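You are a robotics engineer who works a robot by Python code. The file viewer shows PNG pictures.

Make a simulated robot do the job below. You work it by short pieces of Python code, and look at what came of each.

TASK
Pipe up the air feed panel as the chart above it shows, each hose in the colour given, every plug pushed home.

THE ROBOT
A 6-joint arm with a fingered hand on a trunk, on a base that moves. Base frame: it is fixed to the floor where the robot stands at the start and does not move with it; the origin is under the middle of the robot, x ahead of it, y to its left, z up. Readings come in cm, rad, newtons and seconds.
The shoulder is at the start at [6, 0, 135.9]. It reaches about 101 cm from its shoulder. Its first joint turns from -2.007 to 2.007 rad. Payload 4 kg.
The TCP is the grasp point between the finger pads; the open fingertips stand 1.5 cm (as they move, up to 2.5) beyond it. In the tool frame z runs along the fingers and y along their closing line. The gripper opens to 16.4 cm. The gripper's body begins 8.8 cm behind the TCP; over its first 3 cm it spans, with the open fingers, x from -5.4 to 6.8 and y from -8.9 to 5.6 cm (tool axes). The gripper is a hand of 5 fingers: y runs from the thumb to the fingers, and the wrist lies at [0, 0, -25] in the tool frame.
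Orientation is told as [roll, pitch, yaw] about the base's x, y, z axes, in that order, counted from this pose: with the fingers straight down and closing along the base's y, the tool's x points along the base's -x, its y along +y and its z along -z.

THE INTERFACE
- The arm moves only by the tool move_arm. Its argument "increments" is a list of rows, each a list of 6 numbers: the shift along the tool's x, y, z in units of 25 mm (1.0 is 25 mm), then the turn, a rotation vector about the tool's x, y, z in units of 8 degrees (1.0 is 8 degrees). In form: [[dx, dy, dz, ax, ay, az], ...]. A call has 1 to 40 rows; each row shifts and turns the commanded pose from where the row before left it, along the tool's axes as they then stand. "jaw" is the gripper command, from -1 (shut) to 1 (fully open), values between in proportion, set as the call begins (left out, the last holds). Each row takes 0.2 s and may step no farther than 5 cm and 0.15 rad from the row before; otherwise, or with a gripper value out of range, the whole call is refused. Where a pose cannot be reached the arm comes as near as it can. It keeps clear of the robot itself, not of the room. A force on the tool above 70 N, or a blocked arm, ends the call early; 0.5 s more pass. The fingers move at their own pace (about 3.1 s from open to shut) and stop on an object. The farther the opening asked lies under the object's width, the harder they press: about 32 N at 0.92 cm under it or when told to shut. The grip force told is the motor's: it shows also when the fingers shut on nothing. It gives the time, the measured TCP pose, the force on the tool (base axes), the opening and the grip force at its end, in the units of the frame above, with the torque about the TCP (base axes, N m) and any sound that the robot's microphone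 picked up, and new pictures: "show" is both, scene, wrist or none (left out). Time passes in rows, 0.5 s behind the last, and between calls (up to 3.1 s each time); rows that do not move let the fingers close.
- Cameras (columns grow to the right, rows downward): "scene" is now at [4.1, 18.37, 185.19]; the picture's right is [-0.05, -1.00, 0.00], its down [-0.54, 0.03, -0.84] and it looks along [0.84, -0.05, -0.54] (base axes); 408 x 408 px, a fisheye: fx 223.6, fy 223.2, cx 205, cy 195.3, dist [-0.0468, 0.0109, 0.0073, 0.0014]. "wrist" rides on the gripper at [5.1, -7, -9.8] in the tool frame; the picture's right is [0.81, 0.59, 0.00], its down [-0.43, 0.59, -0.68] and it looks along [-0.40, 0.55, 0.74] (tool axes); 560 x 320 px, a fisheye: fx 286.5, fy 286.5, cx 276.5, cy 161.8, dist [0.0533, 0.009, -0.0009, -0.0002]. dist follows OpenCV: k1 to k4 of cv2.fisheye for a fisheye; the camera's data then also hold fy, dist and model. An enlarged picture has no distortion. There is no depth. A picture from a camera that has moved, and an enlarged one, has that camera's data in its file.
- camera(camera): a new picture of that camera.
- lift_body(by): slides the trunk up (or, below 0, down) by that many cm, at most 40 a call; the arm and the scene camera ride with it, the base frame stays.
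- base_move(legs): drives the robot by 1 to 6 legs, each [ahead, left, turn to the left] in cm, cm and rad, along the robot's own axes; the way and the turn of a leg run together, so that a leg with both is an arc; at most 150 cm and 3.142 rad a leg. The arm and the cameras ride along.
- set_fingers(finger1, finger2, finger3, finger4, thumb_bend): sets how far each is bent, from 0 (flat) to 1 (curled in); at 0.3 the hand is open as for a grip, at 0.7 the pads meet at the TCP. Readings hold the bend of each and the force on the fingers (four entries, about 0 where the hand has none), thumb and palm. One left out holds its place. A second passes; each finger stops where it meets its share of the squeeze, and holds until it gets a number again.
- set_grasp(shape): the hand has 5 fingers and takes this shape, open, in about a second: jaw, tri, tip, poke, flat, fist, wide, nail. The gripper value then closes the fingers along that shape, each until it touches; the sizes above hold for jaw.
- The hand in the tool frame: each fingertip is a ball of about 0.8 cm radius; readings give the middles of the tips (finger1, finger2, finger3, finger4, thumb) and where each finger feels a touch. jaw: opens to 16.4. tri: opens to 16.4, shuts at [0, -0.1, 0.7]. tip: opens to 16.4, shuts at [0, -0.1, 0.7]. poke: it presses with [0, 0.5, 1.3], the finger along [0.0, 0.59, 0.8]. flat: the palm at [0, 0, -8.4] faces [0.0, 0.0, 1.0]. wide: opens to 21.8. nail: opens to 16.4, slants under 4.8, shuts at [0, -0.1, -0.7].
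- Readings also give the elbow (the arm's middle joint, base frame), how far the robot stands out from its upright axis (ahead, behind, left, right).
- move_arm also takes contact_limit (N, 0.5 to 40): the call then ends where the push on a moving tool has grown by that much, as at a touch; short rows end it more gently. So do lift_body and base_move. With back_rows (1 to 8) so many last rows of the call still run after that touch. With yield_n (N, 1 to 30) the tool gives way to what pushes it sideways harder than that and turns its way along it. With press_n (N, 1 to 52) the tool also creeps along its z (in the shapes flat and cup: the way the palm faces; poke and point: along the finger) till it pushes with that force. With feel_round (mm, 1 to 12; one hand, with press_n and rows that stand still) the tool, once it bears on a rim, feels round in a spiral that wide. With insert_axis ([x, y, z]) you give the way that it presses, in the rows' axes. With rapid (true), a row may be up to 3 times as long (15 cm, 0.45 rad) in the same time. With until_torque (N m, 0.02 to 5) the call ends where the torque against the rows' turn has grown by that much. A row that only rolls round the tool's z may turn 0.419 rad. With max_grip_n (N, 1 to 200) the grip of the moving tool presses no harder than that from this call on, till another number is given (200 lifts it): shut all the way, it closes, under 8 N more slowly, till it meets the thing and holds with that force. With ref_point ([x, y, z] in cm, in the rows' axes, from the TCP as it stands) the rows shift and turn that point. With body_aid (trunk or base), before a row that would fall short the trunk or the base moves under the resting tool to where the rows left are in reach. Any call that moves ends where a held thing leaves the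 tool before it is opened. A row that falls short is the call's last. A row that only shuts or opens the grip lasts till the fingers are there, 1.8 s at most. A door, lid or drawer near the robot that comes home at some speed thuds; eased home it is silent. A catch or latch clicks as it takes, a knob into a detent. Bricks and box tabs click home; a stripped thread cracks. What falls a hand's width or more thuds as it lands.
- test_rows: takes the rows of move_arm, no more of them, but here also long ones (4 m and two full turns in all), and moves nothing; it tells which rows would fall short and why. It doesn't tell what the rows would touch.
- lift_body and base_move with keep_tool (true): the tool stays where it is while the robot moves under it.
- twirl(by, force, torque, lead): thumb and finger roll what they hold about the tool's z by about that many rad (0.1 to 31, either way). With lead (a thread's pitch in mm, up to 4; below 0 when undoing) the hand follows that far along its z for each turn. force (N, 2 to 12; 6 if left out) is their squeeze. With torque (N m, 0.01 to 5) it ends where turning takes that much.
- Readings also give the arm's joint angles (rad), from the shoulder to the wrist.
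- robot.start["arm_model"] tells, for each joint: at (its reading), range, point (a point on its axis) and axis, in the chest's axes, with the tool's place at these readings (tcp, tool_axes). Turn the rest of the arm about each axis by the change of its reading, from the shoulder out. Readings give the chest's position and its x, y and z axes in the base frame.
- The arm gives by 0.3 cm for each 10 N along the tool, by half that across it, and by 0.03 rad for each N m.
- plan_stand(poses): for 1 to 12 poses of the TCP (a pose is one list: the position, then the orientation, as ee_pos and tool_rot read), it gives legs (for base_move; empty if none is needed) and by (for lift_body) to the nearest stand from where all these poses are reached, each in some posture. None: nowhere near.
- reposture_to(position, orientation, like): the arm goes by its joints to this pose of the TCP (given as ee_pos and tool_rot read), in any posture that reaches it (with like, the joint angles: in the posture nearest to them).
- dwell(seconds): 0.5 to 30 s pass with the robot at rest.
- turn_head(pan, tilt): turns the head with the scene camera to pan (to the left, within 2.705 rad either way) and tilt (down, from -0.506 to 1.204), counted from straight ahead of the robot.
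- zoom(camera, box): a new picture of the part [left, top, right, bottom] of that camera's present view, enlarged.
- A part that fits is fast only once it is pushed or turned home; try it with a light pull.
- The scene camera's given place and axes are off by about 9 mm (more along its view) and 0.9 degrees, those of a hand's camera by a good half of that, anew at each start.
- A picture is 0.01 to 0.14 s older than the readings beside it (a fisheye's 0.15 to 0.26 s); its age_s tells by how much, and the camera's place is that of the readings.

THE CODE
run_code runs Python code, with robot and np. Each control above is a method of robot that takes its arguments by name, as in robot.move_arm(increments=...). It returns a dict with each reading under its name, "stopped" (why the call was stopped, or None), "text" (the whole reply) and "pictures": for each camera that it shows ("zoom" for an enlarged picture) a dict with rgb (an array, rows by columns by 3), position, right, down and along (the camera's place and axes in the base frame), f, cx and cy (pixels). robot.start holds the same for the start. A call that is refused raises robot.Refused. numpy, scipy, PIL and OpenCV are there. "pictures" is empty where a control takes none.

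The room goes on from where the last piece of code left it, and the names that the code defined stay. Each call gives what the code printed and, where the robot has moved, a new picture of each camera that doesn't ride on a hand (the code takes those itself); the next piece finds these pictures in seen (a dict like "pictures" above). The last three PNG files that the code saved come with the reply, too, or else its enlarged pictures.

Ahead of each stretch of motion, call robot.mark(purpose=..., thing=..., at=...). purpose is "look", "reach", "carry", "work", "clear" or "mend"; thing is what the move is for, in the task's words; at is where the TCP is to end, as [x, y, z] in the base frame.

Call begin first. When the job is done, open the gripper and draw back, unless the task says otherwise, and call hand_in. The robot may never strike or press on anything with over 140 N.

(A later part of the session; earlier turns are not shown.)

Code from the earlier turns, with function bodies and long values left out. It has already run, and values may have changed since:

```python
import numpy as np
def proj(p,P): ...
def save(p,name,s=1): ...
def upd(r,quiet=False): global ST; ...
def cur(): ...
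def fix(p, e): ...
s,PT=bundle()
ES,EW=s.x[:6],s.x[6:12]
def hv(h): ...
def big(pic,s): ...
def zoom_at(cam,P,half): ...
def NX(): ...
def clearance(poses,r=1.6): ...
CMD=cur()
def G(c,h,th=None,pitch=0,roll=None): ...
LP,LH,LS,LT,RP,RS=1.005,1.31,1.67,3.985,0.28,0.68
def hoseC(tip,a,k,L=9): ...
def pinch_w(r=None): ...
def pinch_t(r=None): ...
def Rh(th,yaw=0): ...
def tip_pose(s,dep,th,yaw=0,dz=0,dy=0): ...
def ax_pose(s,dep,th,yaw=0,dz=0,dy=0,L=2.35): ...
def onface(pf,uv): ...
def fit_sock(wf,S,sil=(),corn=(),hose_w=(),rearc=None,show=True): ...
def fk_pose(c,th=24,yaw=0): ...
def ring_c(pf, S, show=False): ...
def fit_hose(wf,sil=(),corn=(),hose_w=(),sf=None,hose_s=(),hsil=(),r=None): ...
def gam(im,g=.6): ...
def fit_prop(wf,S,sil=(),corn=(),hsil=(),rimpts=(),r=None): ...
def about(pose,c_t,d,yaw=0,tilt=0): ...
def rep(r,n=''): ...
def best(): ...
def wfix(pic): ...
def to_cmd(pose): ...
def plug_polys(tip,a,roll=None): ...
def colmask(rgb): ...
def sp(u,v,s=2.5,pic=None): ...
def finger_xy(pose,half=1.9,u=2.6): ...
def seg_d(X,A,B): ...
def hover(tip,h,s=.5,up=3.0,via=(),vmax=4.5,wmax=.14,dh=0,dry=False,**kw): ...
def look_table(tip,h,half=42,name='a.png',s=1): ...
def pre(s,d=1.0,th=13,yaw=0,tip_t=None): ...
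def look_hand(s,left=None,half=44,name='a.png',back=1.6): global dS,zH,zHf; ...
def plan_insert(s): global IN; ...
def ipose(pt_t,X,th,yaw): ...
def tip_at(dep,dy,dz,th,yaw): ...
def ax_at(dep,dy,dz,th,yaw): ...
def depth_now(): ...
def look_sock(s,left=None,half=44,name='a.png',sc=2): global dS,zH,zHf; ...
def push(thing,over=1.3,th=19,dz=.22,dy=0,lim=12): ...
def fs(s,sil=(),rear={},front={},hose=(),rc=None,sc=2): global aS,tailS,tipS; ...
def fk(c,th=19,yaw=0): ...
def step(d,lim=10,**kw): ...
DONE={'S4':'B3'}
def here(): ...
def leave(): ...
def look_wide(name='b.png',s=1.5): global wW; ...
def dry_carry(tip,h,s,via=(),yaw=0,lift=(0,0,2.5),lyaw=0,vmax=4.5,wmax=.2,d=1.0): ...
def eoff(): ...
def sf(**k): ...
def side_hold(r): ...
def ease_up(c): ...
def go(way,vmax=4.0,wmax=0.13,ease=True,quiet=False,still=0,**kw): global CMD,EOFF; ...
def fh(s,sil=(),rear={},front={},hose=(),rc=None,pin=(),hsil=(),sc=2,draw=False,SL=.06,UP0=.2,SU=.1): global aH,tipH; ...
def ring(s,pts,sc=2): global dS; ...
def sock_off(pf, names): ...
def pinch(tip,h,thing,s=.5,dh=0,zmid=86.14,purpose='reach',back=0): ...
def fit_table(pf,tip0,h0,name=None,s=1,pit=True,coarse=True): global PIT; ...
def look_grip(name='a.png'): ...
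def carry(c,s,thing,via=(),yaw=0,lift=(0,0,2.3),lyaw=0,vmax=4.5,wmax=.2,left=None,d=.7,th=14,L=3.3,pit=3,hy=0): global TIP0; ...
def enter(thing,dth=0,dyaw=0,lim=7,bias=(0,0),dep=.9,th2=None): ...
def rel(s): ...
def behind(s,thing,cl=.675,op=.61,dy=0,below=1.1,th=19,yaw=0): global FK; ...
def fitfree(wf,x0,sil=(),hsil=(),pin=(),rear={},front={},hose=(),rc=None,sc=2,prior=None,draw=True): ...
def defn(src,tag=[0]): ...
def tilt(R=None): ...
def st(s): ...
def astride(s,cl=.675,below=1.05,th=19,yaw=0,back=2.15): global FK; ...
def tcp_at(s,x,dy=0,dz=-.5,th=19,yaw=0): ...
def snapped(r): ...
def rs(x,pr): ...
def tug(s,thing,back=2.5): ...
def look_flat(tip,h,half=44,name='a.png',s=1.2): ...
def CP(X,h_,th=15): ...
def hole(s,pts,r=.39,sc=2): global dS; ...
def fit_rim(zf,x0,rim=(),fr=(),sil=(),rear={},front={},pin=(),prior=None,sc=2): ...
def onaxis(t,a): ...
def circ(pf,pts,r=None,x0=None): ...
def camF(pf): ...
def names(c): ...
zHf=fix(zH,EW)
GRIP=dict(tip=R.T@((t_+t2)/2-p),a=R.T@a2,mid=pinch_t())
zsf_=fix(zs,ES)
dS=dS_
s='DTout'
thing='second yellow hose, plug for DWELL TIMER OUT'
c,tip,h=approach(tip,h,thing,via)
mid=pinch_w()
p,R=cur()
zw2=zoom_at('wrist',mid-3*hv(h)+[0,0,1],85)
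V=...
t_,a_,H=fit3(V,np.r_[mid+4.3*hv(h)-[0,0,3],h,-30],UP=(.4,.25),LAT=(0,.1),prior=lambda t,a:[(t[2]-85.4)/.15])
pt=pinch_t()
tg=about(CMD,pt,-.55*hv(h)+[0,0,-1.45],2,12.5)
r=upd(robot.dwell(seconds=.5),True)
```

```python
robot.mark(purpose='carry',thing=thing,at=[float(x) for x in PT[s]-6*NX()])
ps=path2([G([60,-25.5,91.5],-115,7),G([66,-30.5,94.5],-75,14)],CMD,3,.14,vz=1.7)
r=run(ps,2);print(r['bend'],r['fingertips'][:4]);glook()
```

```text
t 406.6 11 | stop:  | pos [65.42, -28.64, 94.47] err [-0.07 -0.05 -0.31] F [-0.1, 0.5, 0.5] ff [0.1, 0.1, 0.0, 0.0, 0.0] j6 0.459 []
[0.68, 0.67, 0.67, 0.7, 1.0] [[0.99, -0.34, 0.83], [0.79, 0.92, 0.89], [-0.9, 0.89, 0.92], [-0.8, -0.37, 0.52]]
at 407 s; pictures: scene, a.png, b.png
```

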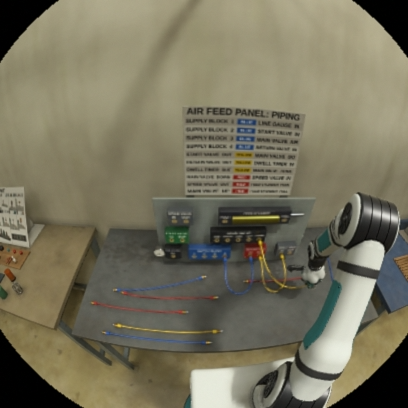

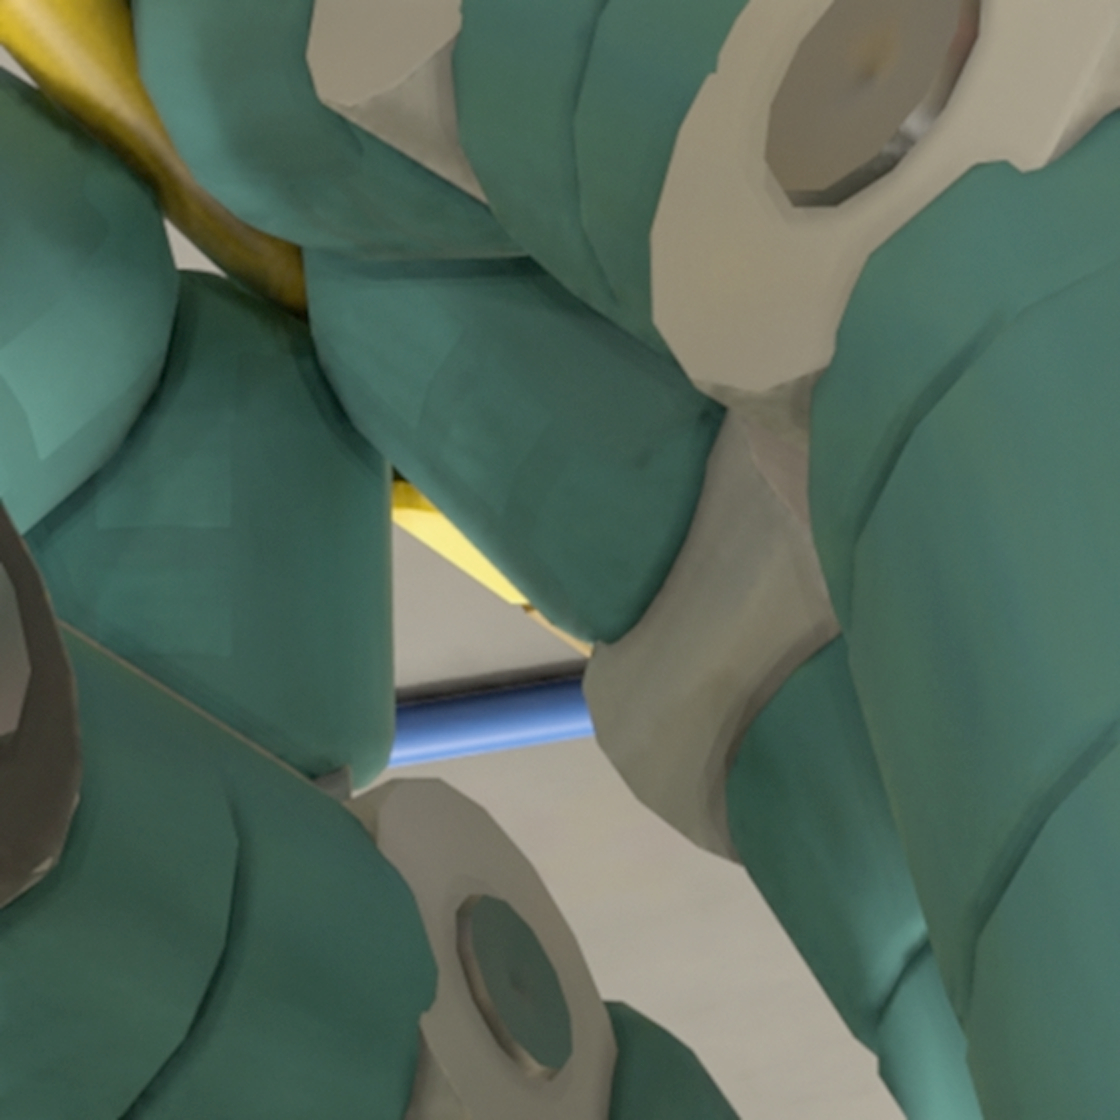

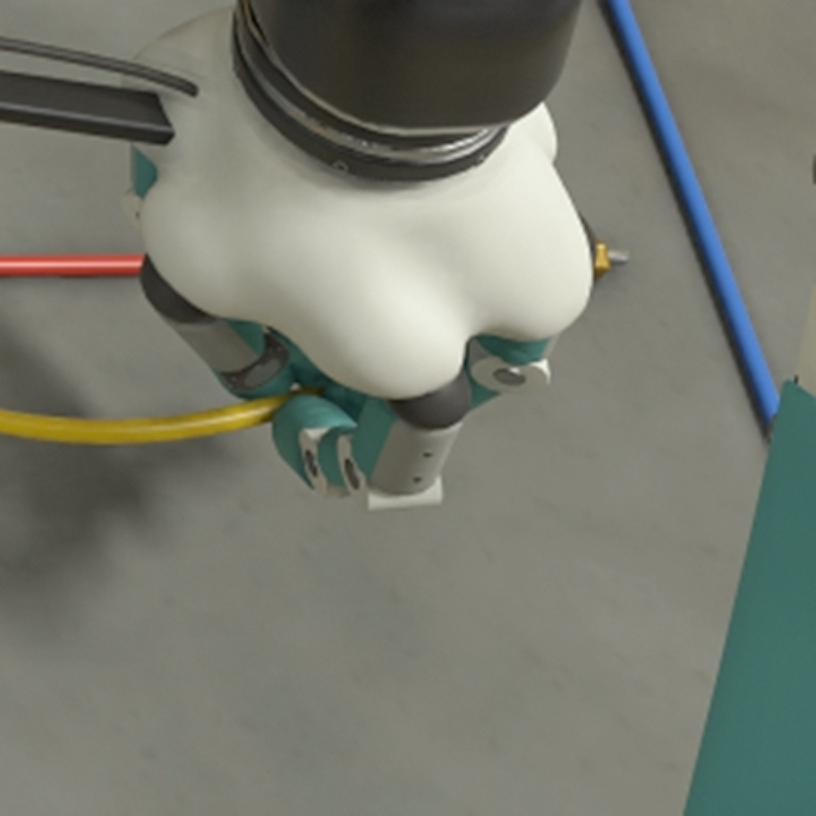

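```python
defn('''
def hhead(): return float(np.degrees(np.arctan2(*(cur()[1]@frame_t(AL,13)[:,0])[[1,0]])))
def wfit(v,extra=(),yaw=(-1,2.),rp=(-19,4.),UP=(.35,.12),dep=None,s=None,draw=False):
    p,R=cur();hd=hhead();th=tilt();mid=pinch_w()
    def pr_(t,a):
        o=[((np.degrees(np.arctan2(a[1],a[0]))-hd+180)%360-180-yaw[0])/yaw[1],(np.degrees(np.arcsin(a[2]))-th-rp[0])/rp[1]]
        if dep is not None: o.append(((t-PT[s]-dS)@NX()-dep)/.1)
        return o
    t_,a_,H=fit3([dict(v,pic=zHf)]+list(extra),np.r_[mid+5*dirv(hd,th+rp[0])-[0,0,.3],hd,th+rp[0]],UP=UP,LAT=(-.03,.08),prior=pr_,draw=draw)
    print('   tip in tool',np.round(R.T@(t_-p),2),'rel pitch %.1f'%(np.degrees(np.arcsin(a_[2]))-th),'' if s is None else np.round(t_-PT[s]-dS,2))
    return t_,a_
def setgrip(t_,a_):
    global GRIP
    p,R=cur();GRIP=dict(tip=R.T@(t_-p),a=R.T@a_,mid=pinch_t())
PICS=[]
def glook(gamma=.7):
    global zH,zHf,zsf_
    y=cur()[1]@frame_t(AL,18)[:,0]
    zH=zoom_at('wrist',pinch_w()+2.3*y,46);zHf=fix(zH,EW);save(gam(big(zH,2),gamma),'a.png')
    zs=zoom_at('scene',pinch_w()+1.5*y,17);zsf_=fix(zs,ES);save(gam(big(zs,2),.8),'b.png');PICS.append((zHf,zsf_,cur(),ST))
''')
t_,a_=wfit(dict(sil=[(394,522),(440,555),(485,586)],rim=[(395,507),(432,511)],fr=[(508,602),(525,603)],hsil=[(525,612),(560,636),(588,655)],hose=[(70,40),(270,268)]))
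setgrip(t_,a_);GRIP['tip']=(GRIP['tip']+[-.04,5.41,2.70])/2
r=hcarry(s,thing,[G([73,-29,95],-30,18)],th=20,d=.9,wmax=.14)
```

```text
tip [ 66.94 -34.72  92.81] head -74.9 (in hand -1.4) pitch -6.7 L 5.25 lat -0.07 up 0.43 rms 0.47 sd [0.13 0.19 0.23 1.52 2.27] k [ 0.036 -0.071 -0.002 -0.     0.026  0.001  0.   ] shift [0. 0. 0. 0.]
   tip in tool [-0.11  5.67  3.14] rel pitch -20.9 
11 rows th 20.0 yaw 1.4 {'table': (8.15, 'f2', 10), 'panel': (7.7, 'f3', 10), 'blocks': (4.3, 'f3', 10), 'barrel': (11.31, 'body', 10)}
t 409.4 13 | stop:  | pos [78.22, -25.57, 94.5] err [ 0.06 -0.17 -0.04] F [-0.6, 0.0, -0.7] ff [0.1, 0.0, 0.1, 0.0, 0.0] j6 0.405 []
   tips [[0.79, 1.05, 0.81], [-0.83, 0.93, 0.79]] touch [0, 0] bend [0.66, 0.67] rel [-5.94 -0.11  0.46] tcp -7.14 th 20.2
   no ring
at 409 s; pictures: scene, a.png
```

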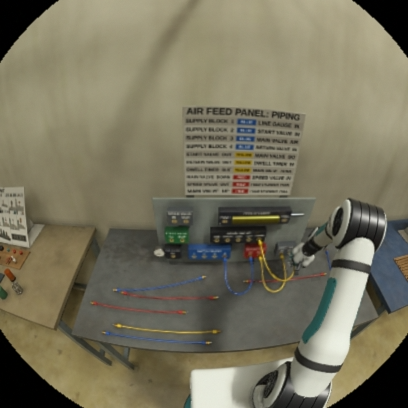

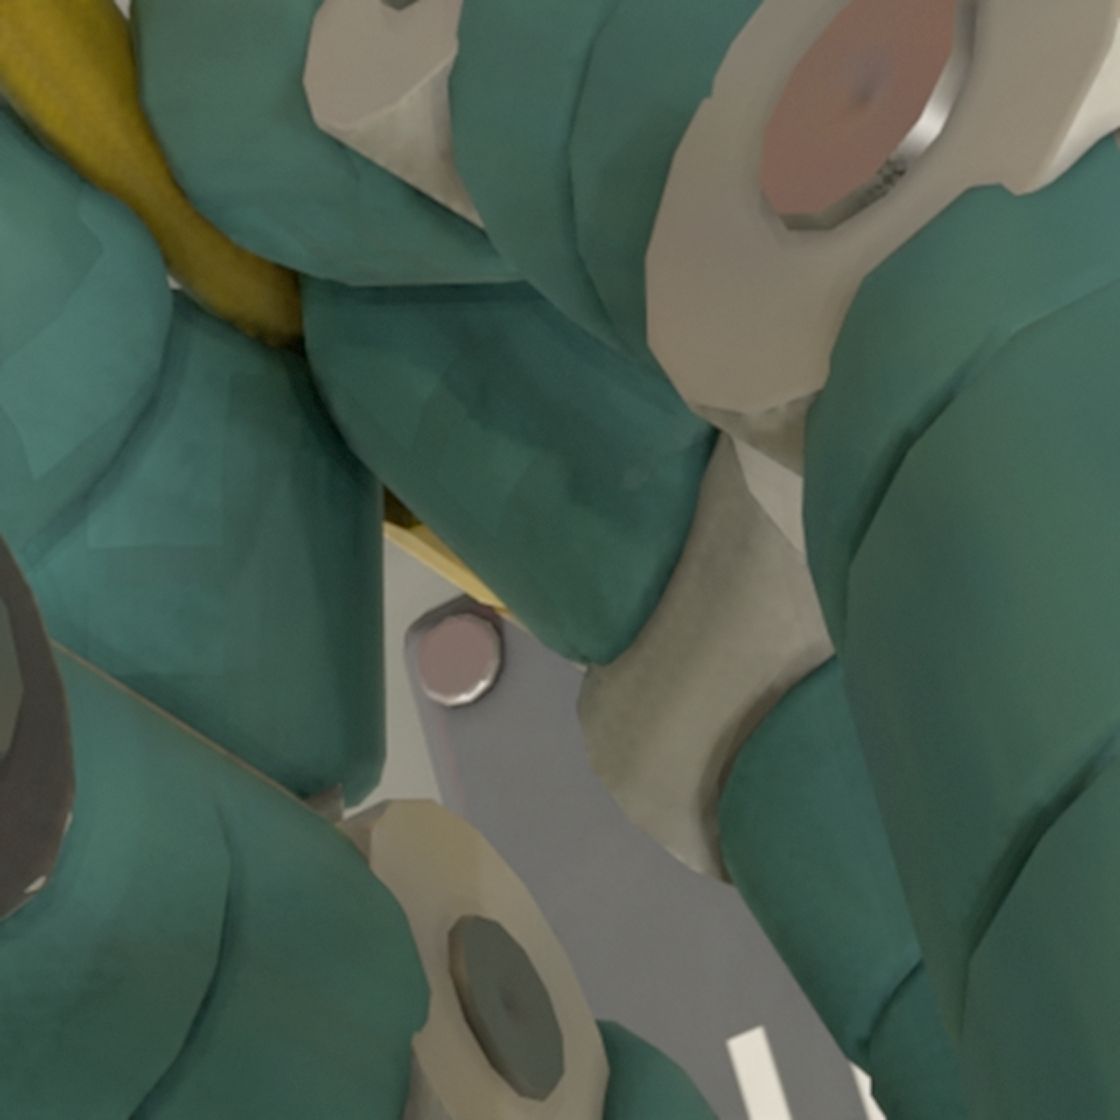

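```python
defn('''
def screw(s,pts,off=None):
    global dS
    off=SCR if off is None else off
    c1=circ2(zHf,pts,.304,PT[s][1:]+off);dS=np.r_[0,c1[:2]-PT[s][1:]-off];print('dS',np.round(dS,2))
def sview(s,half=11):
    global zsf_
    zs=zoom_at('scene',PT[s]-2*NX(),half);zsf_=fix(zs,ES);save(gam(big(zs,2),.7),'b.png');print('socket at',np.round((proj(zsf_,np.array([PT[s]]))+.5)*2))
''')
screw(s,[(502,655),(460,706),(415,662),(460,610),(488,692),(427,692)])
v=dict(sil=[(385,537),(430,565),(470,594)],rim=[(386,521),(412,527)],fr=[(485,603),(500,606)],hsil=[(502,613),(545,640)],hose=[(60,60),(265,295)])
t_,a_=wfit(v,s=s);sview(s)
```

```text
dS [ 0.   -0.12  0.04]
tip [ 84.37 -25.59  93.56] head 0.7 (in hand -0.8) pitch -1.6 L 4.96 lat -0.06 up 0.41 rms 0.55 sd [0.18 0.16 0.23 1.69 2.46] k [ 0.036 -0.064 -0.002 -0.     0.02   0.001  0.   ] shift [0. 0. 0. 0.]
   tip in tool [-0.03  5.45  3.  ] rel pitch -21.7 [-0.99  0.02 -0.21]
socket at [[377. 351.]]
at 409 s; pictures: b.png
```

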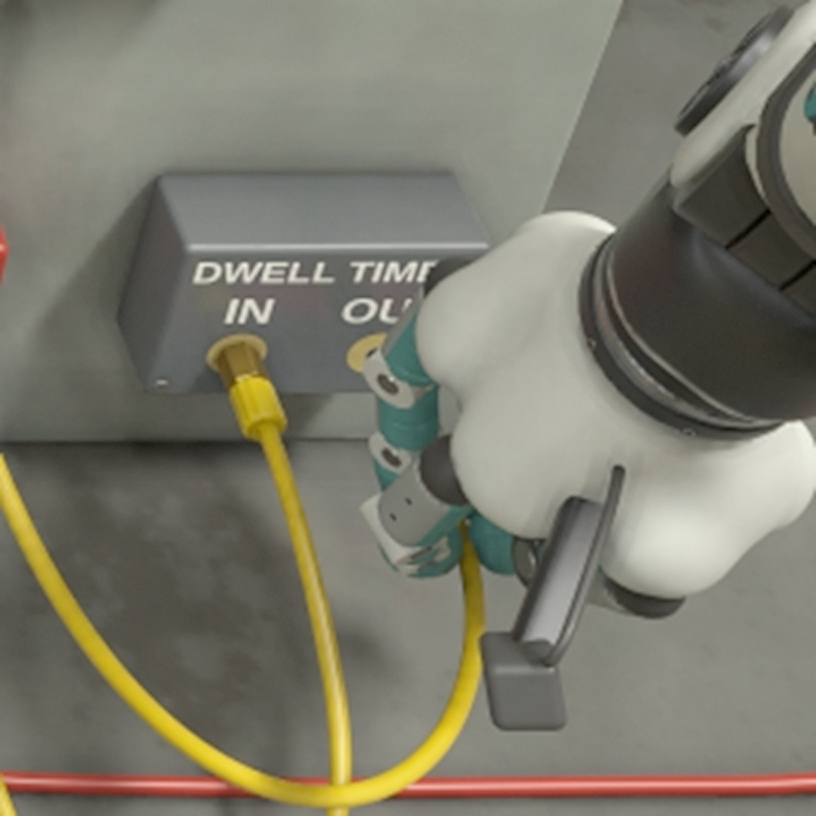

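```python
tipH=t_+[-.04,.08,.2];aH=a_
r=hin(s,thing,dep=.7,lim=4);dS_=dS.copy();hlook(s);dS=dS_
```

```text
first move [ 0.3  -0.09  0.01]
t 411.0 7 | stop: stopped in row 6: the force on the tool changed by as much as was aske | pos [79.27, -25.75, 94.48] err [0. 0. 0.] F [-2.1, 0.5, 0.4] ff [0.0, 0.0, 0.1, 0.0, 0.0] j6 0.422 []
   tips [[0.79, 0.9, 0.93], [-0.91, 0.79, 0.81]] touch [0, 0] bend [0.67, 0.67] rel [-5.   -0.19  0.18] tcp -6.08 th 20.1
   mean None rigid tip [ 0.02 -0.08 -0.05]
   no ring
at 411 s; pictures: scene, a.png
```

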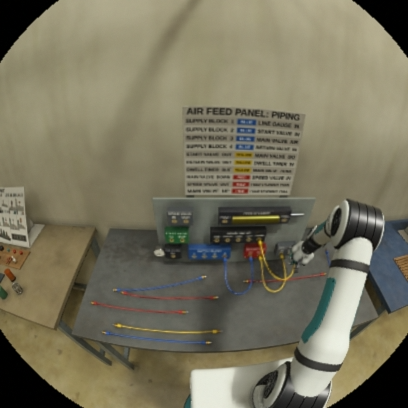

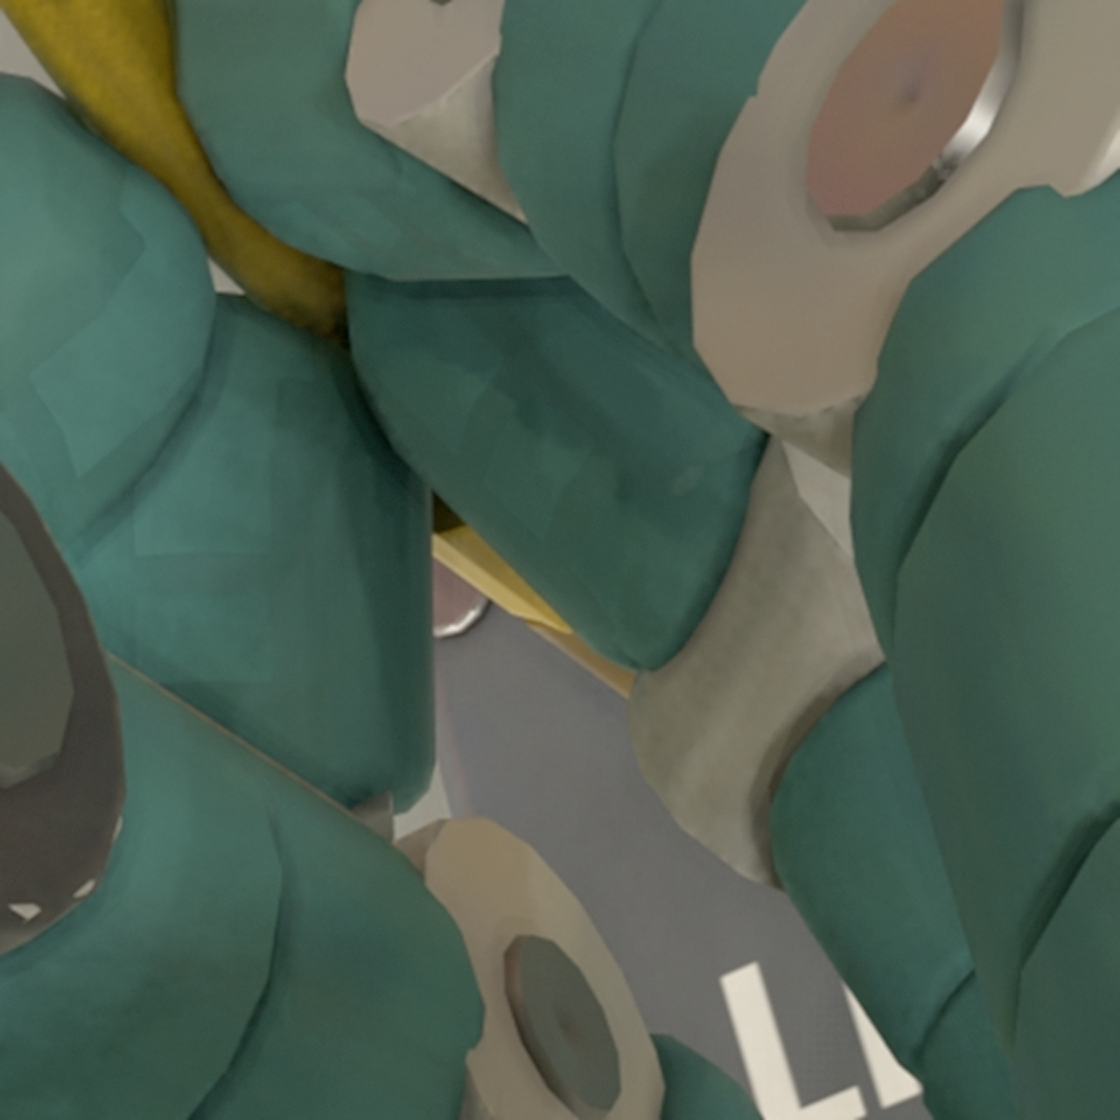

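```python
screw(s,[(436,637),(462,632),(480,616),(490,600)])
v=dict(sil=[(433,556),(470,584),(510,612)],rim=[(434,535),(466,526)],fr=[(527,622),(570,632)],hsil=[(530,628),(580,663),(628,697)],hose=[(105,50),(300,290)])
t_,a_=wfit(v,s=s,dep=.0,draw=True,yaw=(-2,3));t_,a_=wfit(v,s=s,dep=.0,yaw=(-2,10),rp=(-19,10));sview(s);print(proj(zsf_,t_)*2)
```

```text
dS [ 0.    0.04 -0.08]
tip [ 85.41 -25.75  93.59] head -0.1 (in hand -1.6) pitch -0.1 L 5.04 lat -0.20 up 0.37 rms 0.64 sd [0.1  0.11 0.14 1.59 1.72] k [ 0.038 -0.08  -0.002 -0.     0.022  0.001  0.   ] shift [0. 0. 0. 0.]
   tip in tool [-0.    5.46  2.94] rel pitch -20.2 [ 0.04 -0.29 -0.06]
tip [ 85.4  -25.74  93.61] head 0.1 (in hand -1.4) pitch 0.1 L 5.04 lat -0.19 up 0.37 rms 0.64 sd [0.1  0.12 0.15 1.88 1.84] k [ 0.038 -0.084 -0.002 -0.     0.022  0.001  0.   ] shift [0. 0. 0. 0.]
   tip in tool [0.01 5.46 2.92] rel pitch -20.0 [ 0.04 -0.28 -0.05]
socket at [[377. 351.]]
[382.19  351.822]
at 411 s; pictures: b.png
```

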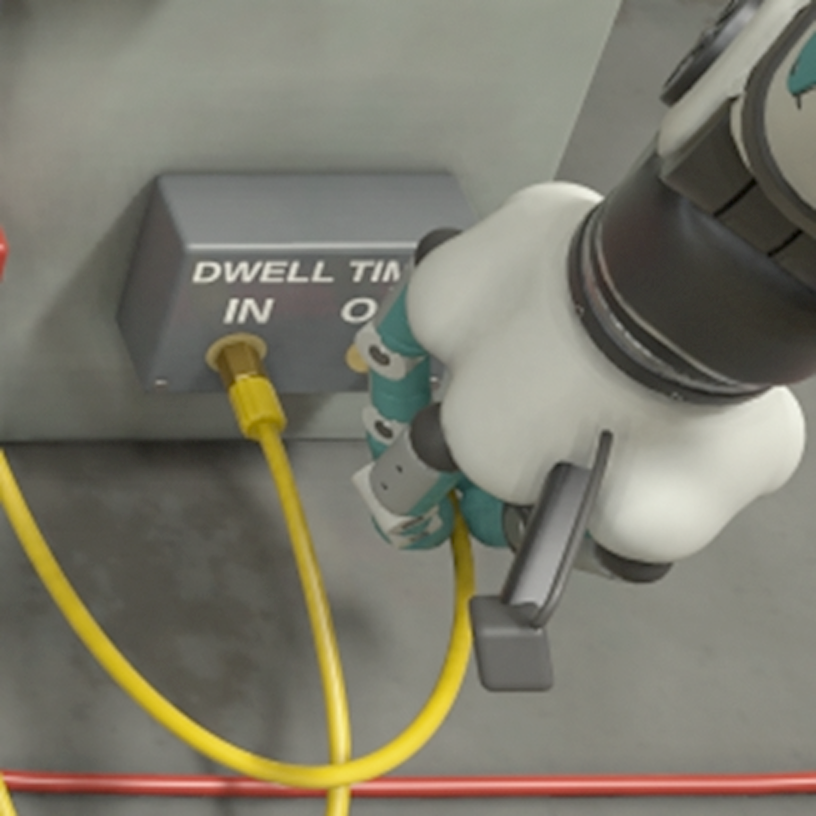

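```python
defn('''
def peck(s,thing,dy,dz,fw=.75,lim=6):
    global dS
    p0,R_=CMD;d=np.array([0,dy,dz]);robot.mark(purpose='work',thing=thing,at=[float(x) for x in p0+fw*NX()+d])
    r=go([(p0-.25*NX()+d*.5,R_),(p0-.2*NX()+d,R_),(p0+.3*NX()+d,R_),(p0+fw*NX()+d,R_)],vmax=.3,ease=False,still=1,contact_limit=lim);st(s);dS_=dS.copy();hlook(s);dS=dS_;return r
''')
r=peck(s,thing,.3,.1)
```

```text
t 412.6 6 | stop: stopped in row 6: the force on the tool changed by as much as was aske | pos [79.46, -25.16, 94.59] err [0. 0. 0.] F [-2.8, 1.5, -1.7] ff [0.1, 0.0, 0.0, 0.0, 0.0] j6 0.429 []
   tips [[0.77, 0.85, 0.82], [-0.72, 0.69, 0.82]] touch [0, 0] bend [0.67, 0.68] rel [-4.9   0.33  0.42] tcp -5.91 th 19.7
   ring off [-0.039 -0.098] pts 15 / 16
at 413 s; pictures: scene, a.png
```

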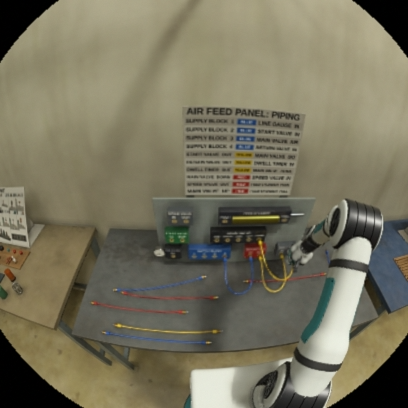

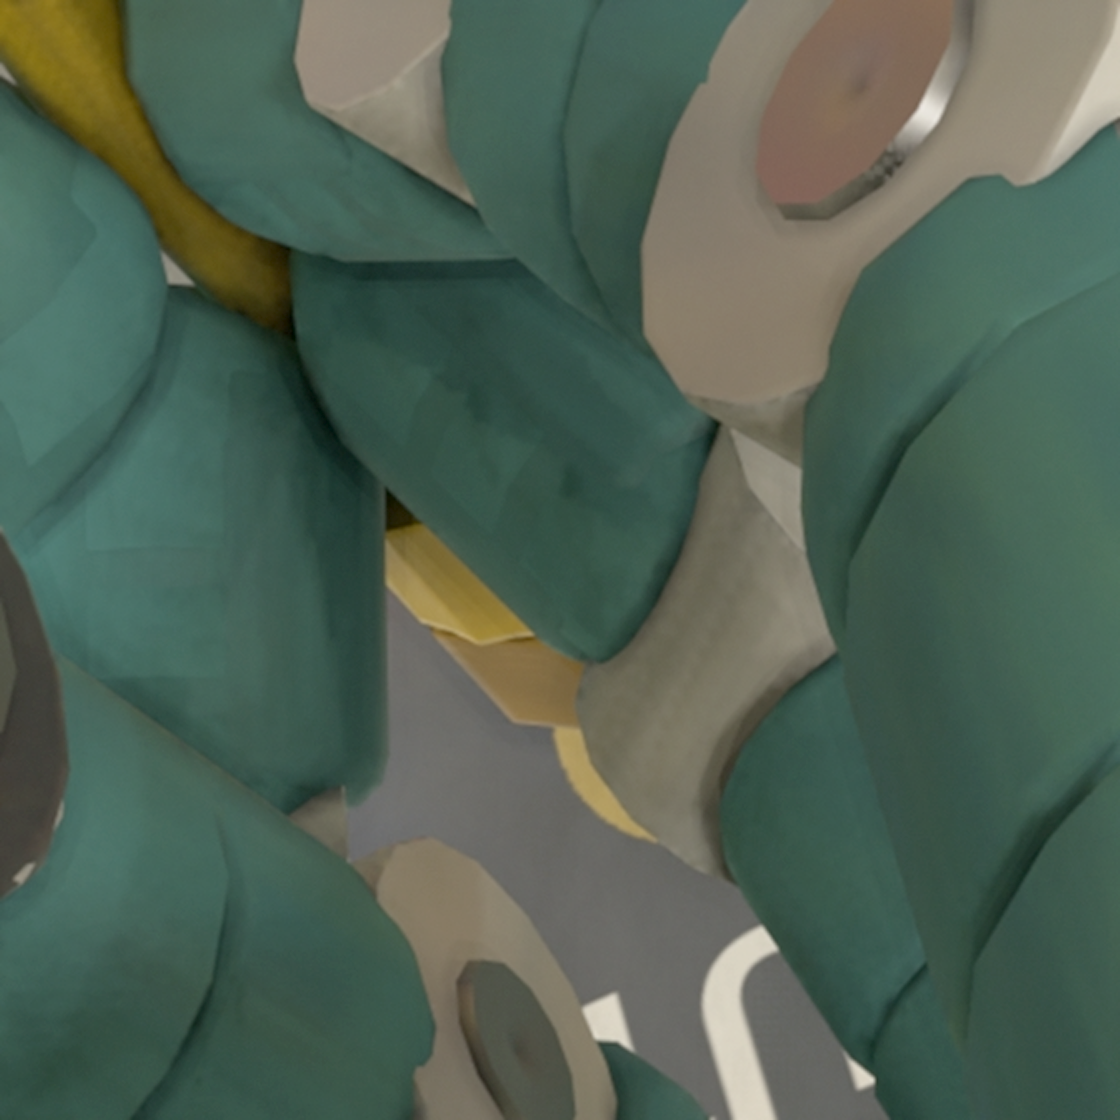

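```python
ring(s,[(555,733),(566,770),(590,808),(622,831),(655,840)])
v=dict(sil=[(387,586),(420,620)],rim=[(388,534),(415,524)],fr=[(425,624),(477,642),(532,636)],hsil=[(436,636),(475,680),(510,719),(560,726)],hose=[(55,40),(255,275)])
for dep in(0,.35): t_,a_=wfit(v,s=s,dep=dep,draw=dep==0,yaw=(-8,10),rp=(-19,8))
```

```text
ring [-0.03 -0.09] max 0.7
tip [ 85.35 -25.81  93.52] head -7.2 (in hand -8.7) pitch -2.0 L 4.95 lat -0.06 up 0.40 rms 0.69 sd [0.09 0.11 0.09 1.55 1.06] k [ 0.034  0.028  0.001  0.    -0.011 -0.    -0.   ] shift [0. 0. 0. 0.]
   tip in tool [-0.66  5.18  3.  ] rel pitch -21.7 [-0.01 -0.28 -0.13]
tip [ 85.64 -25.97  93.35] head -7.9 (in hand -9.5) pitch -1.8 L 5.27 lat -0.02 up 0.59 rms 0.80 sd [0.11 0.1  0.09 1.27 1.04] k [ 0.027  0.057  0.001  0.    -0.029 -0.001 -0.   ] shift [0. 0. 0. 0.]
   tip in tool [-0.82  5.4   3.25] rel pitch -21.5 [ 0.28 -0.44 -0.29]
at 413 s; pictures: b.png
```

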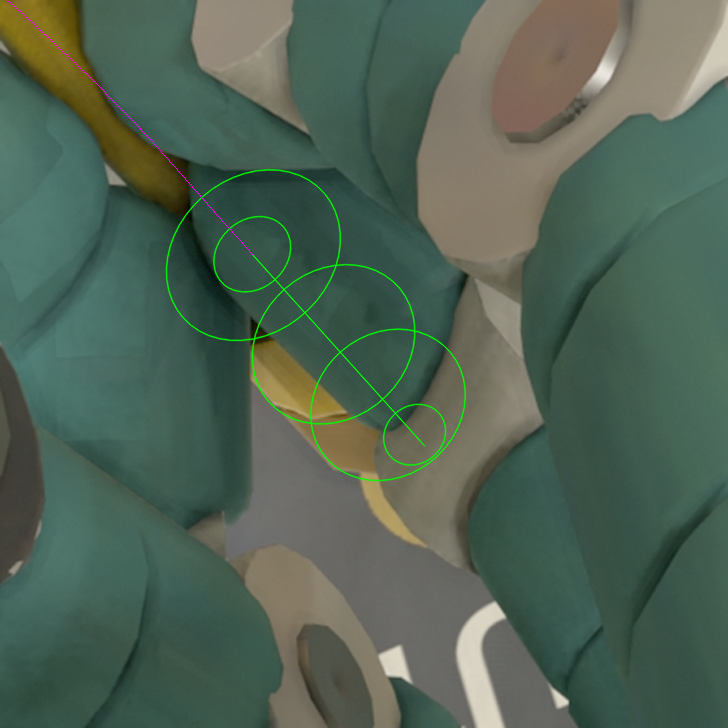

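```python
p0,R_=CMD
robot.mark(purpose='mend',thing=thing,at=[float(x) for x in p0-.65*NX()])
r=go([(p0-.65*NX()+[0,-.15,.05],R_)],vmax=.7,ease=False,still=2);st(s);print(r.get('mean force'));hlook(s)
```

```text
t 413.3 3 | stop:  | pos [78.95, -25.35, 94.7] err [ 0.14 -0.06  0.06] F [0.1, 0.3, -0.4] ff [0.1, 0.1, 0.0, 0.0, 0.0] j6 0.422 []
   tips [[0.83, 0.85, 0.93], [-0.8, 0.78, 0.82]] touch [0, 0] bend [0.67, 0.67] rel [-5.35  0.2   0.51] tcp -6.41 th 19.8
[-0.56, -0.08, -0.43]
   no ring
at 413 s; pictures: scene, a.png
```

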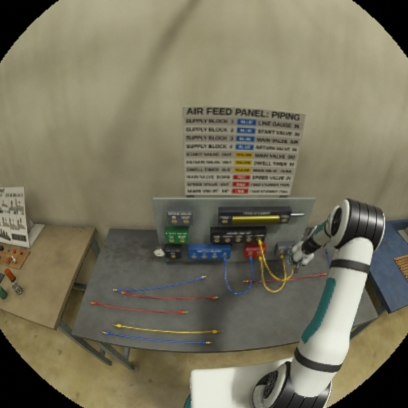

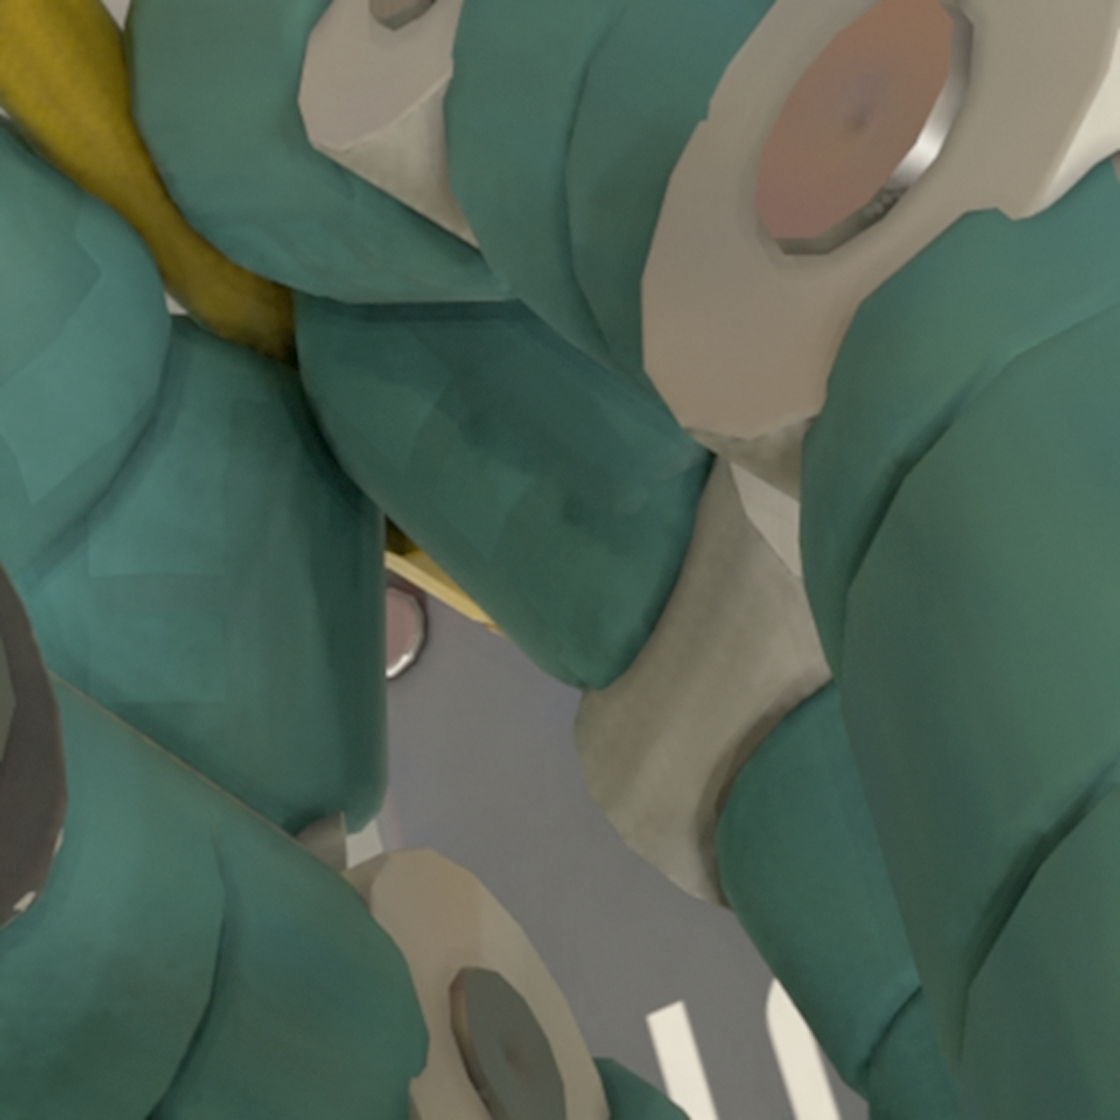

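```python
screw(s,[(388,678),(408,668),(422,645),(426,615),(412,592)]);print(rel(s))
v=dict(sil=[(386,563),(430,593),(470,619)],rim=[(388,550),(405,555),(416,549)],fr=[(485,626),(498,627)],hose=[(55,75),(255,310)])
t_,a_=wfit(v,s=s,dep=rel(s)[0]+5.0,UP=(.39,.06))
```

```text
dS [ 0.   -0.05 -0.03]
[-5.35  0.22  0.45]
tip [ 85.07 -25.35  93.73] head 1.5 (in hand -0.0) pitch -1.2 L 5.06 lat 0.02 up 0.34 rms 0.55 sd [0.09 0.13 0.24 1.64 2.87] k [ 0.041 -0.088 -0.002 -0.     0.023  0.001  0.   ] shift [0. 0. 0. 0.]
   tip in tool [-0.01  5.43  2.99] rel pitch -21.0 [-0.29  0.2   0.03]
at 413 s; pictures: none, as the robot has not moved
```

```python
p0,R_=CMD;robot.mark(purpose='work',thing=thing,at=[float(x) for x in p0+1.05*NX()+[0,-.25,0]])
r=go([(p0+[0,-.24,0],R_),(p0+1.1*NX()+[0,-.24,0],R_)],vmax=.3,ease=False,still=1,contact_limit=5);st(s);dS_=dS.copy();hlook(s);dS=dS_
```

```text
t 415.0 6 | stop: stopped in row 6: the force on the tool changed by as much as was aske | pos [79.4, -25.67, 94.5] err [0. 0. 0.] F [-3.5, 0.0, -0.9] ff [0.0, 0.1, 0.0, 0.1, 0.0] j6 0.438 []
   tips [[0.84, 0.76, 0.73], [-0.8, 0.78, 0.82]] touch [0, 0] bend [0.67, 0.68] rel [-4.98 -0.1   0.32] tcp -5.96 th 19.5
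   no ring
at 415 s; pictures: scene, a.png
```

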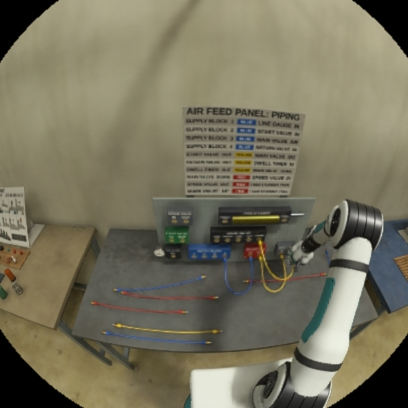

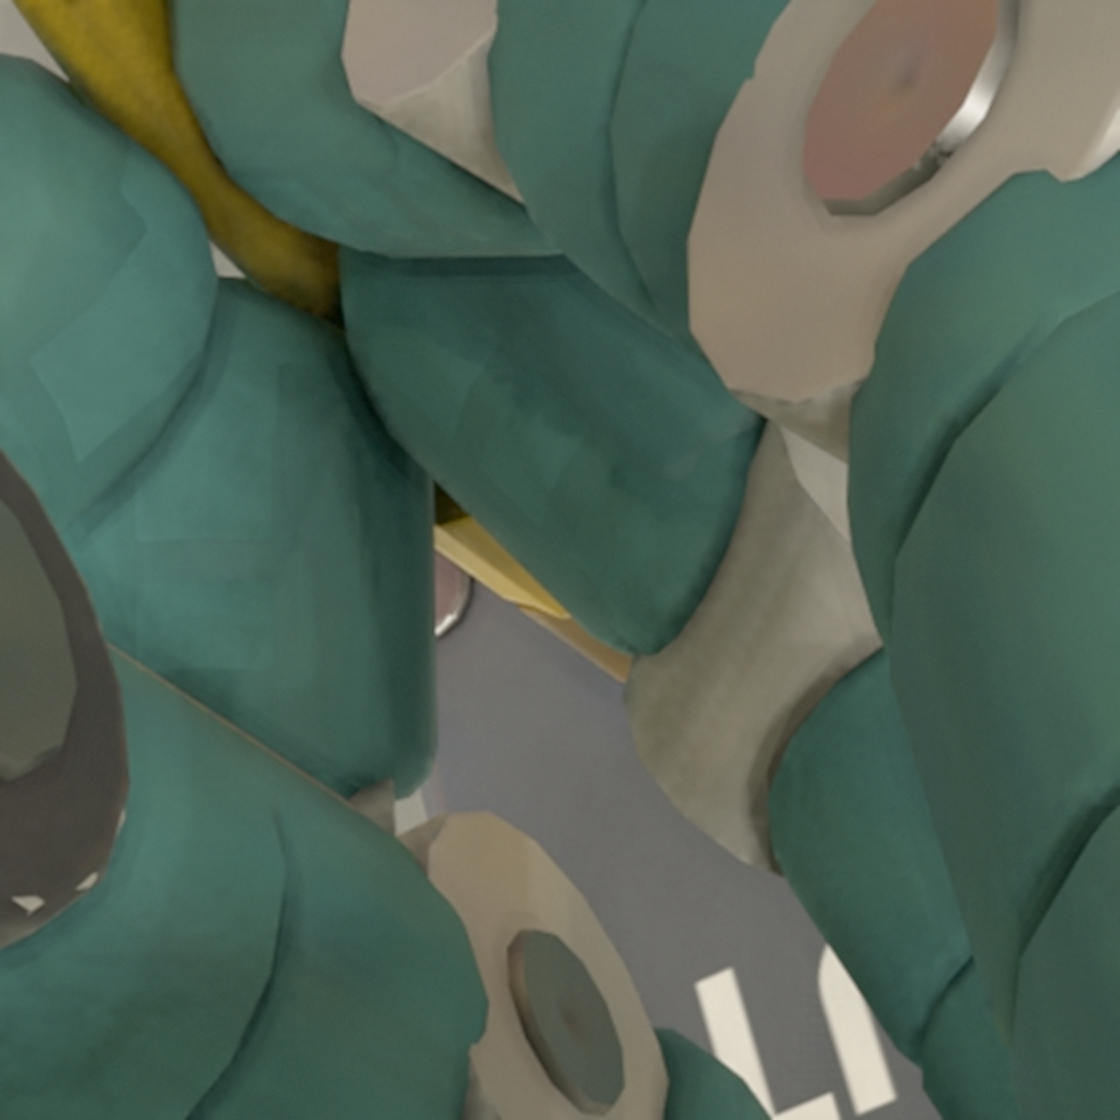

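```python
screw(s,[(437,636),(457,622),(469,600),(470,580)]);print(rel(s))
v=dict(sil=[(435,547),(470,572),(505,598)],rim=[(436,526),(468,516)],fr=[(522,605),(565,618)],hsil=[(522,610),(570,643),(624,681)],hose=[(100,35),(300,270)])
for dep in(0,.35): t_,a_=wfit(v,s=s,dep=dep,draw=dep==0,yaw=(-2,5),UP=(.38,.1))
r=upd(robot.dwell(seconds=1),True);print(r['mean force'],r['torque'])
print(RP,RS,LP,LH,LS)
```

```text
dS [ 0.    0.07 -0.07]
[-4.98 -0.21  0.36]
tip [ 85.42 -25.58  93.52] head -0.2 (in hand -1.9) pitch -1.7 L 5.05 lat -0.21 up 0.38 rms 0.65 sd [0.1  0.16 0.19 1.99 2.29] k [ 0.039 -0.082 -0.002 -0.     0.027  0.001  0.   ] shift [0. 0. 0. 0.]
   tip in tool [0.06 5.35 2.93] rel pitch -21.2 [ 0.06 -0.15 -0.14]
tip [ 85.7  -25.73  93.29] head -1.0 (in hand -2.7) pitch -2.7 L 5.34 lat -0.14 up 0.52 rms 0.58 sd [0.09 0.13 0.15 1.72 1.92] k [ 0.034 -0.084 -0.002 -0.     0.024  0.001  0.   ] shift [0. 0. 0. 0.]
   tip in tool [-0.09  5.53  3.24] rel pitch -22.1 [ 0.33 -0.3  -0.38]
[-3.18, 0.05, 0.11] [0.01, 0.04, -0.02]
0.28 0.68 1.005 1.31 1.67
at 416 s; pictures: scene, b.png
```

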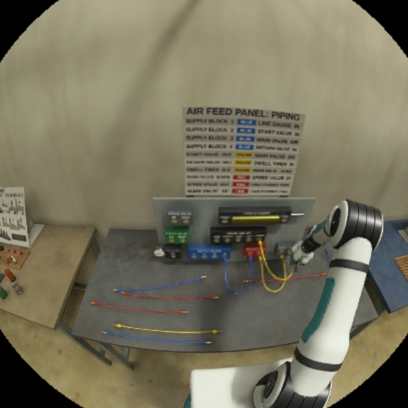

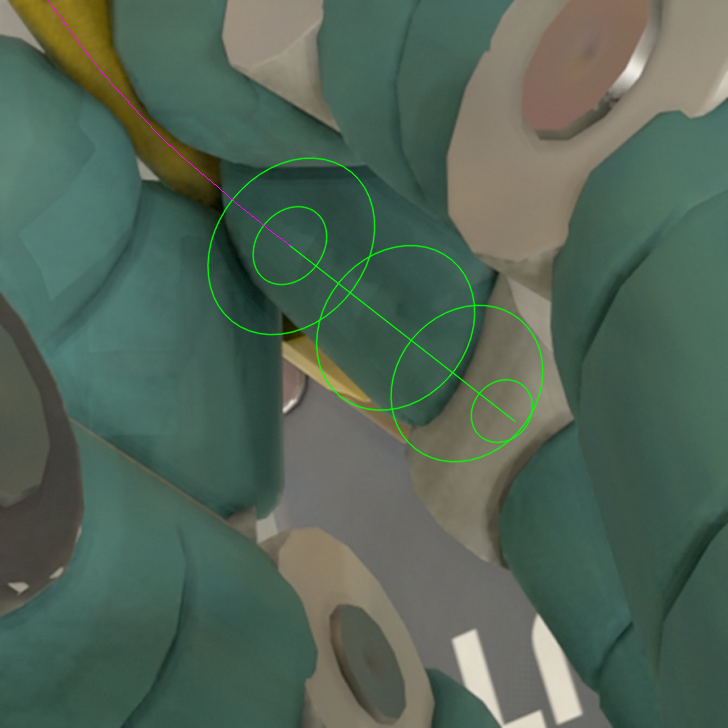

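```python
defn('''
def peck(s,thing,dy,dz,fw=.8,lim=6,bk=.65):
    global dS
    p0,R_=CMD;d=np.array([0,dy,dz]);robot.mark(purpose='work',thing=thing,at=[float(x) for x in p0+fw*NX()+d])
    ps=[(p0+a*NX()+f*d,R_) for a,f in((-bk*.6,0),(-bk,.5),(-bk,1),(-.3,1),(0,1),(fw/3,1),(fw*2/3,1),(fw,1))]
    r=run(ps,1,contact_limit=lim);st(s);dS_=dS.copy();hlook(s);dS=dS_;return r
''')
r=peck(s,thing,.25,.28)
```

```text
t 418.3 9 | stop: stopped in row 9: the force on the tool changed by as much as was aske | pos [79.93, -25.11, 94.78] err [0. 0. 0.] F [-3.7, 0.2, -1.1] ff [0.1, 0.0, 0.0, 0.1, 0.0] j6 0.456 []
   tips [[0.84, 0.76, 0.73], [-0.82, 0.7, 0.8]] touch [0, 0] bend [0.68, 0.68] rel [-4.49  0.34  0.63] tcp -5.44 th 19.1
   ring off [0.009 0.074] pts 14 / 18
at 418 s; pictures: scene, a.png
```

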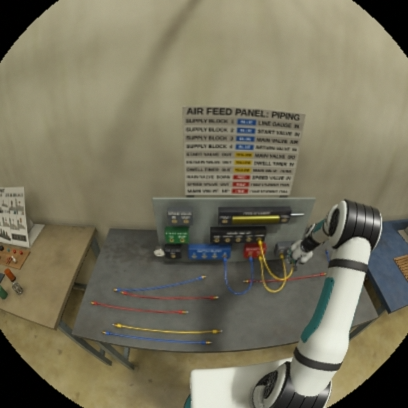

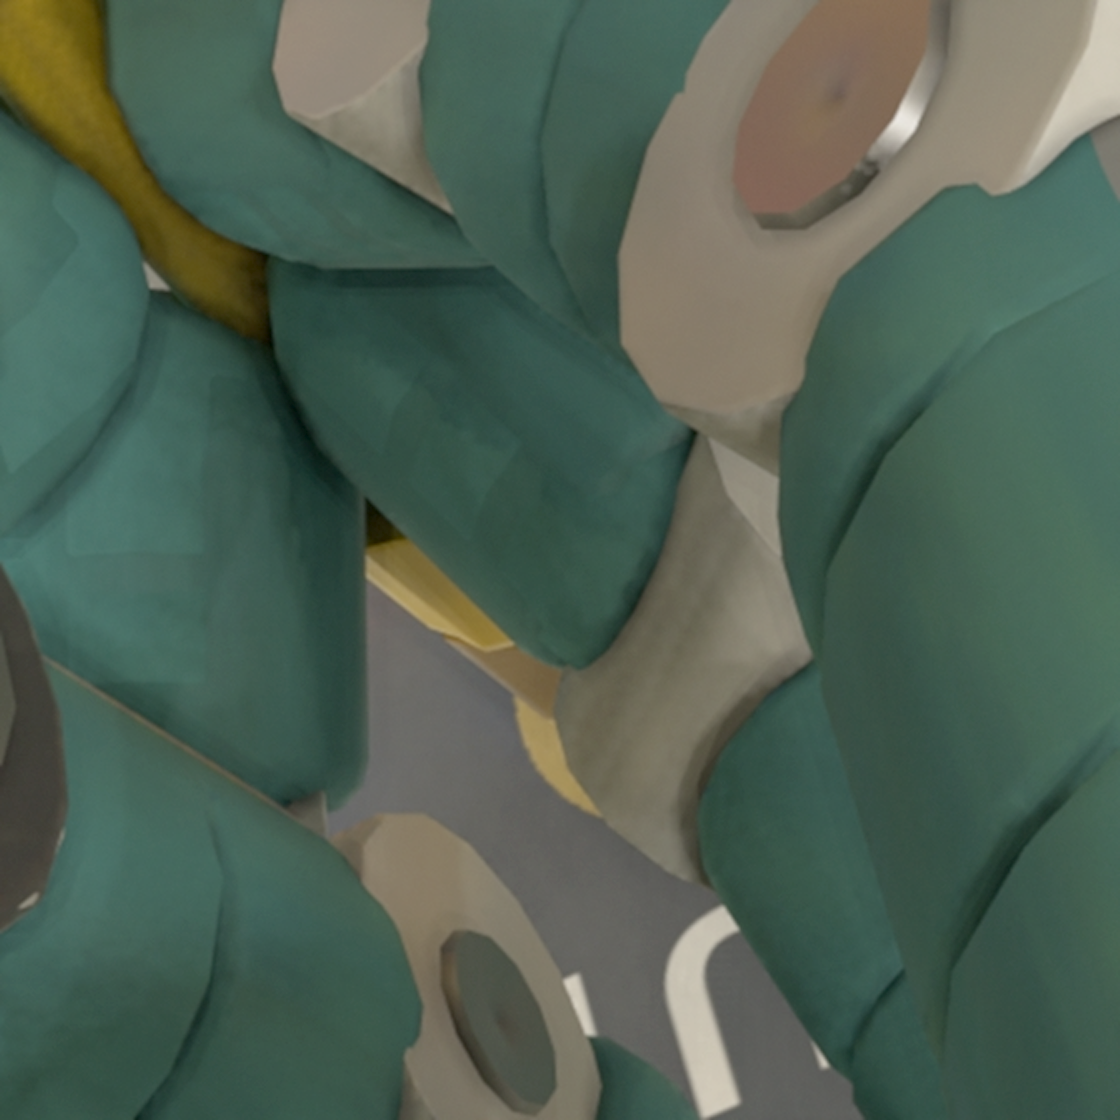

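```python
ring(s,[(514,700),(522,740),(548,782),(575,805),(600,816)])
v=dict(sil=[(366,578),(400,602),(430,626)],rim=[(368,546),(404,539)],fr=[(448,635),(482,650),(512,645)],hsil=[(448,641),(480,670),(512,695),(550,718)],hose=[(40,60),(230,285)])
t_,a_=wfit(v,s=s,dep=.42,yaw=(-2,5),UP=(.38,.1))
defn('''
def hhome(s,thing,y=.05,z=.33,fw=1.7,lim=14):
    global dS
    p0,R_=CMD;q=rel(s);d=np.array([0,y-q[1]-.025*q[0]*0+.1,z-q[2]])
    way=[(p0+.3*NX()+d*.7,R_),(p0+fw*NX()+d,R_)]
    robot.mark(purpose='work',thing=thing,at=[float(x) for x in way[-1][0]])
    r=go(way,vmax=.35,ease=False,contact_limit=lim);st(s);print('   snapped',snapped(r));return snapped(r)
''')
ok=hhome(s,thing)
if ok:
    print('pull',hout(s,thing,side=.6));DONE[s]='Y3'
else: hlook(s)
```

```text
ring [0.01 0.08] max 0.3
tip [ 85.8  -25.54  93.72] head -3.5 (in hand -5.1) pitch -3.0 L 4.97 lat 0.02 up 0.33 rms 0.59 sd [0.09 0.1  0.13 1.44 1.58] k [ 0.038 -0.013 -0.001 -0.     0.005  0.     0.   ] shift [0. 0. 0. 0.]
   tip in tool [-0.46  5.2   2.92] rel pitch -22.2 [ 0.44 -0.05 -0.09]
t 420.0 6 | stop:  | pos [81.16, -25.37, 94.42] err [-0.47  0.03 -0.2 ] F [-15.3, 2.2, 2.6] ff [0.0, 5.7, 0.0, 0.0, 0.1] j6 0.485 ['heard: snap']
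   tips [[0.71, 0.39, 0.68], [-0.91, 0.44, 0.53]] touch [[0.59, 0.89, 0.89], None] bend [0.7, 0.7] rel [-3.61  0.03  0.17] tcp -4.20 th 18.6
   snapped True
t 421.1 3 | stop:  | pos [79.91, -25.49, 94.71] err [-0.   -0.13  0.09] F [3.5, -0.3, 0.5] ff [0.0, 0.0, 0.0, 0.1, 0.0] j6 0.452 []
   tips [[0.76, 1.06, 0.95], [-0.8, 0.88, 0.84]] touch [0, 0] bend [0.67, 0.67] rel [-4.24 -0.01  0.37] tcp -5.45 th 19.2
t 422.4 fingers | stop:  | pos [79.86, -25.53, 94.59] err [-0.05 -0.17 -0.03] F [0.2, 0.0, -0.2] ff [0.0, 0.1, 0.0, 0.1, 0.0] j6 0.452 []
   ring off [-0.035 -0.052] pts 34 / 36
pull 3.5
at 422 s; pictures: scene, a.png
```

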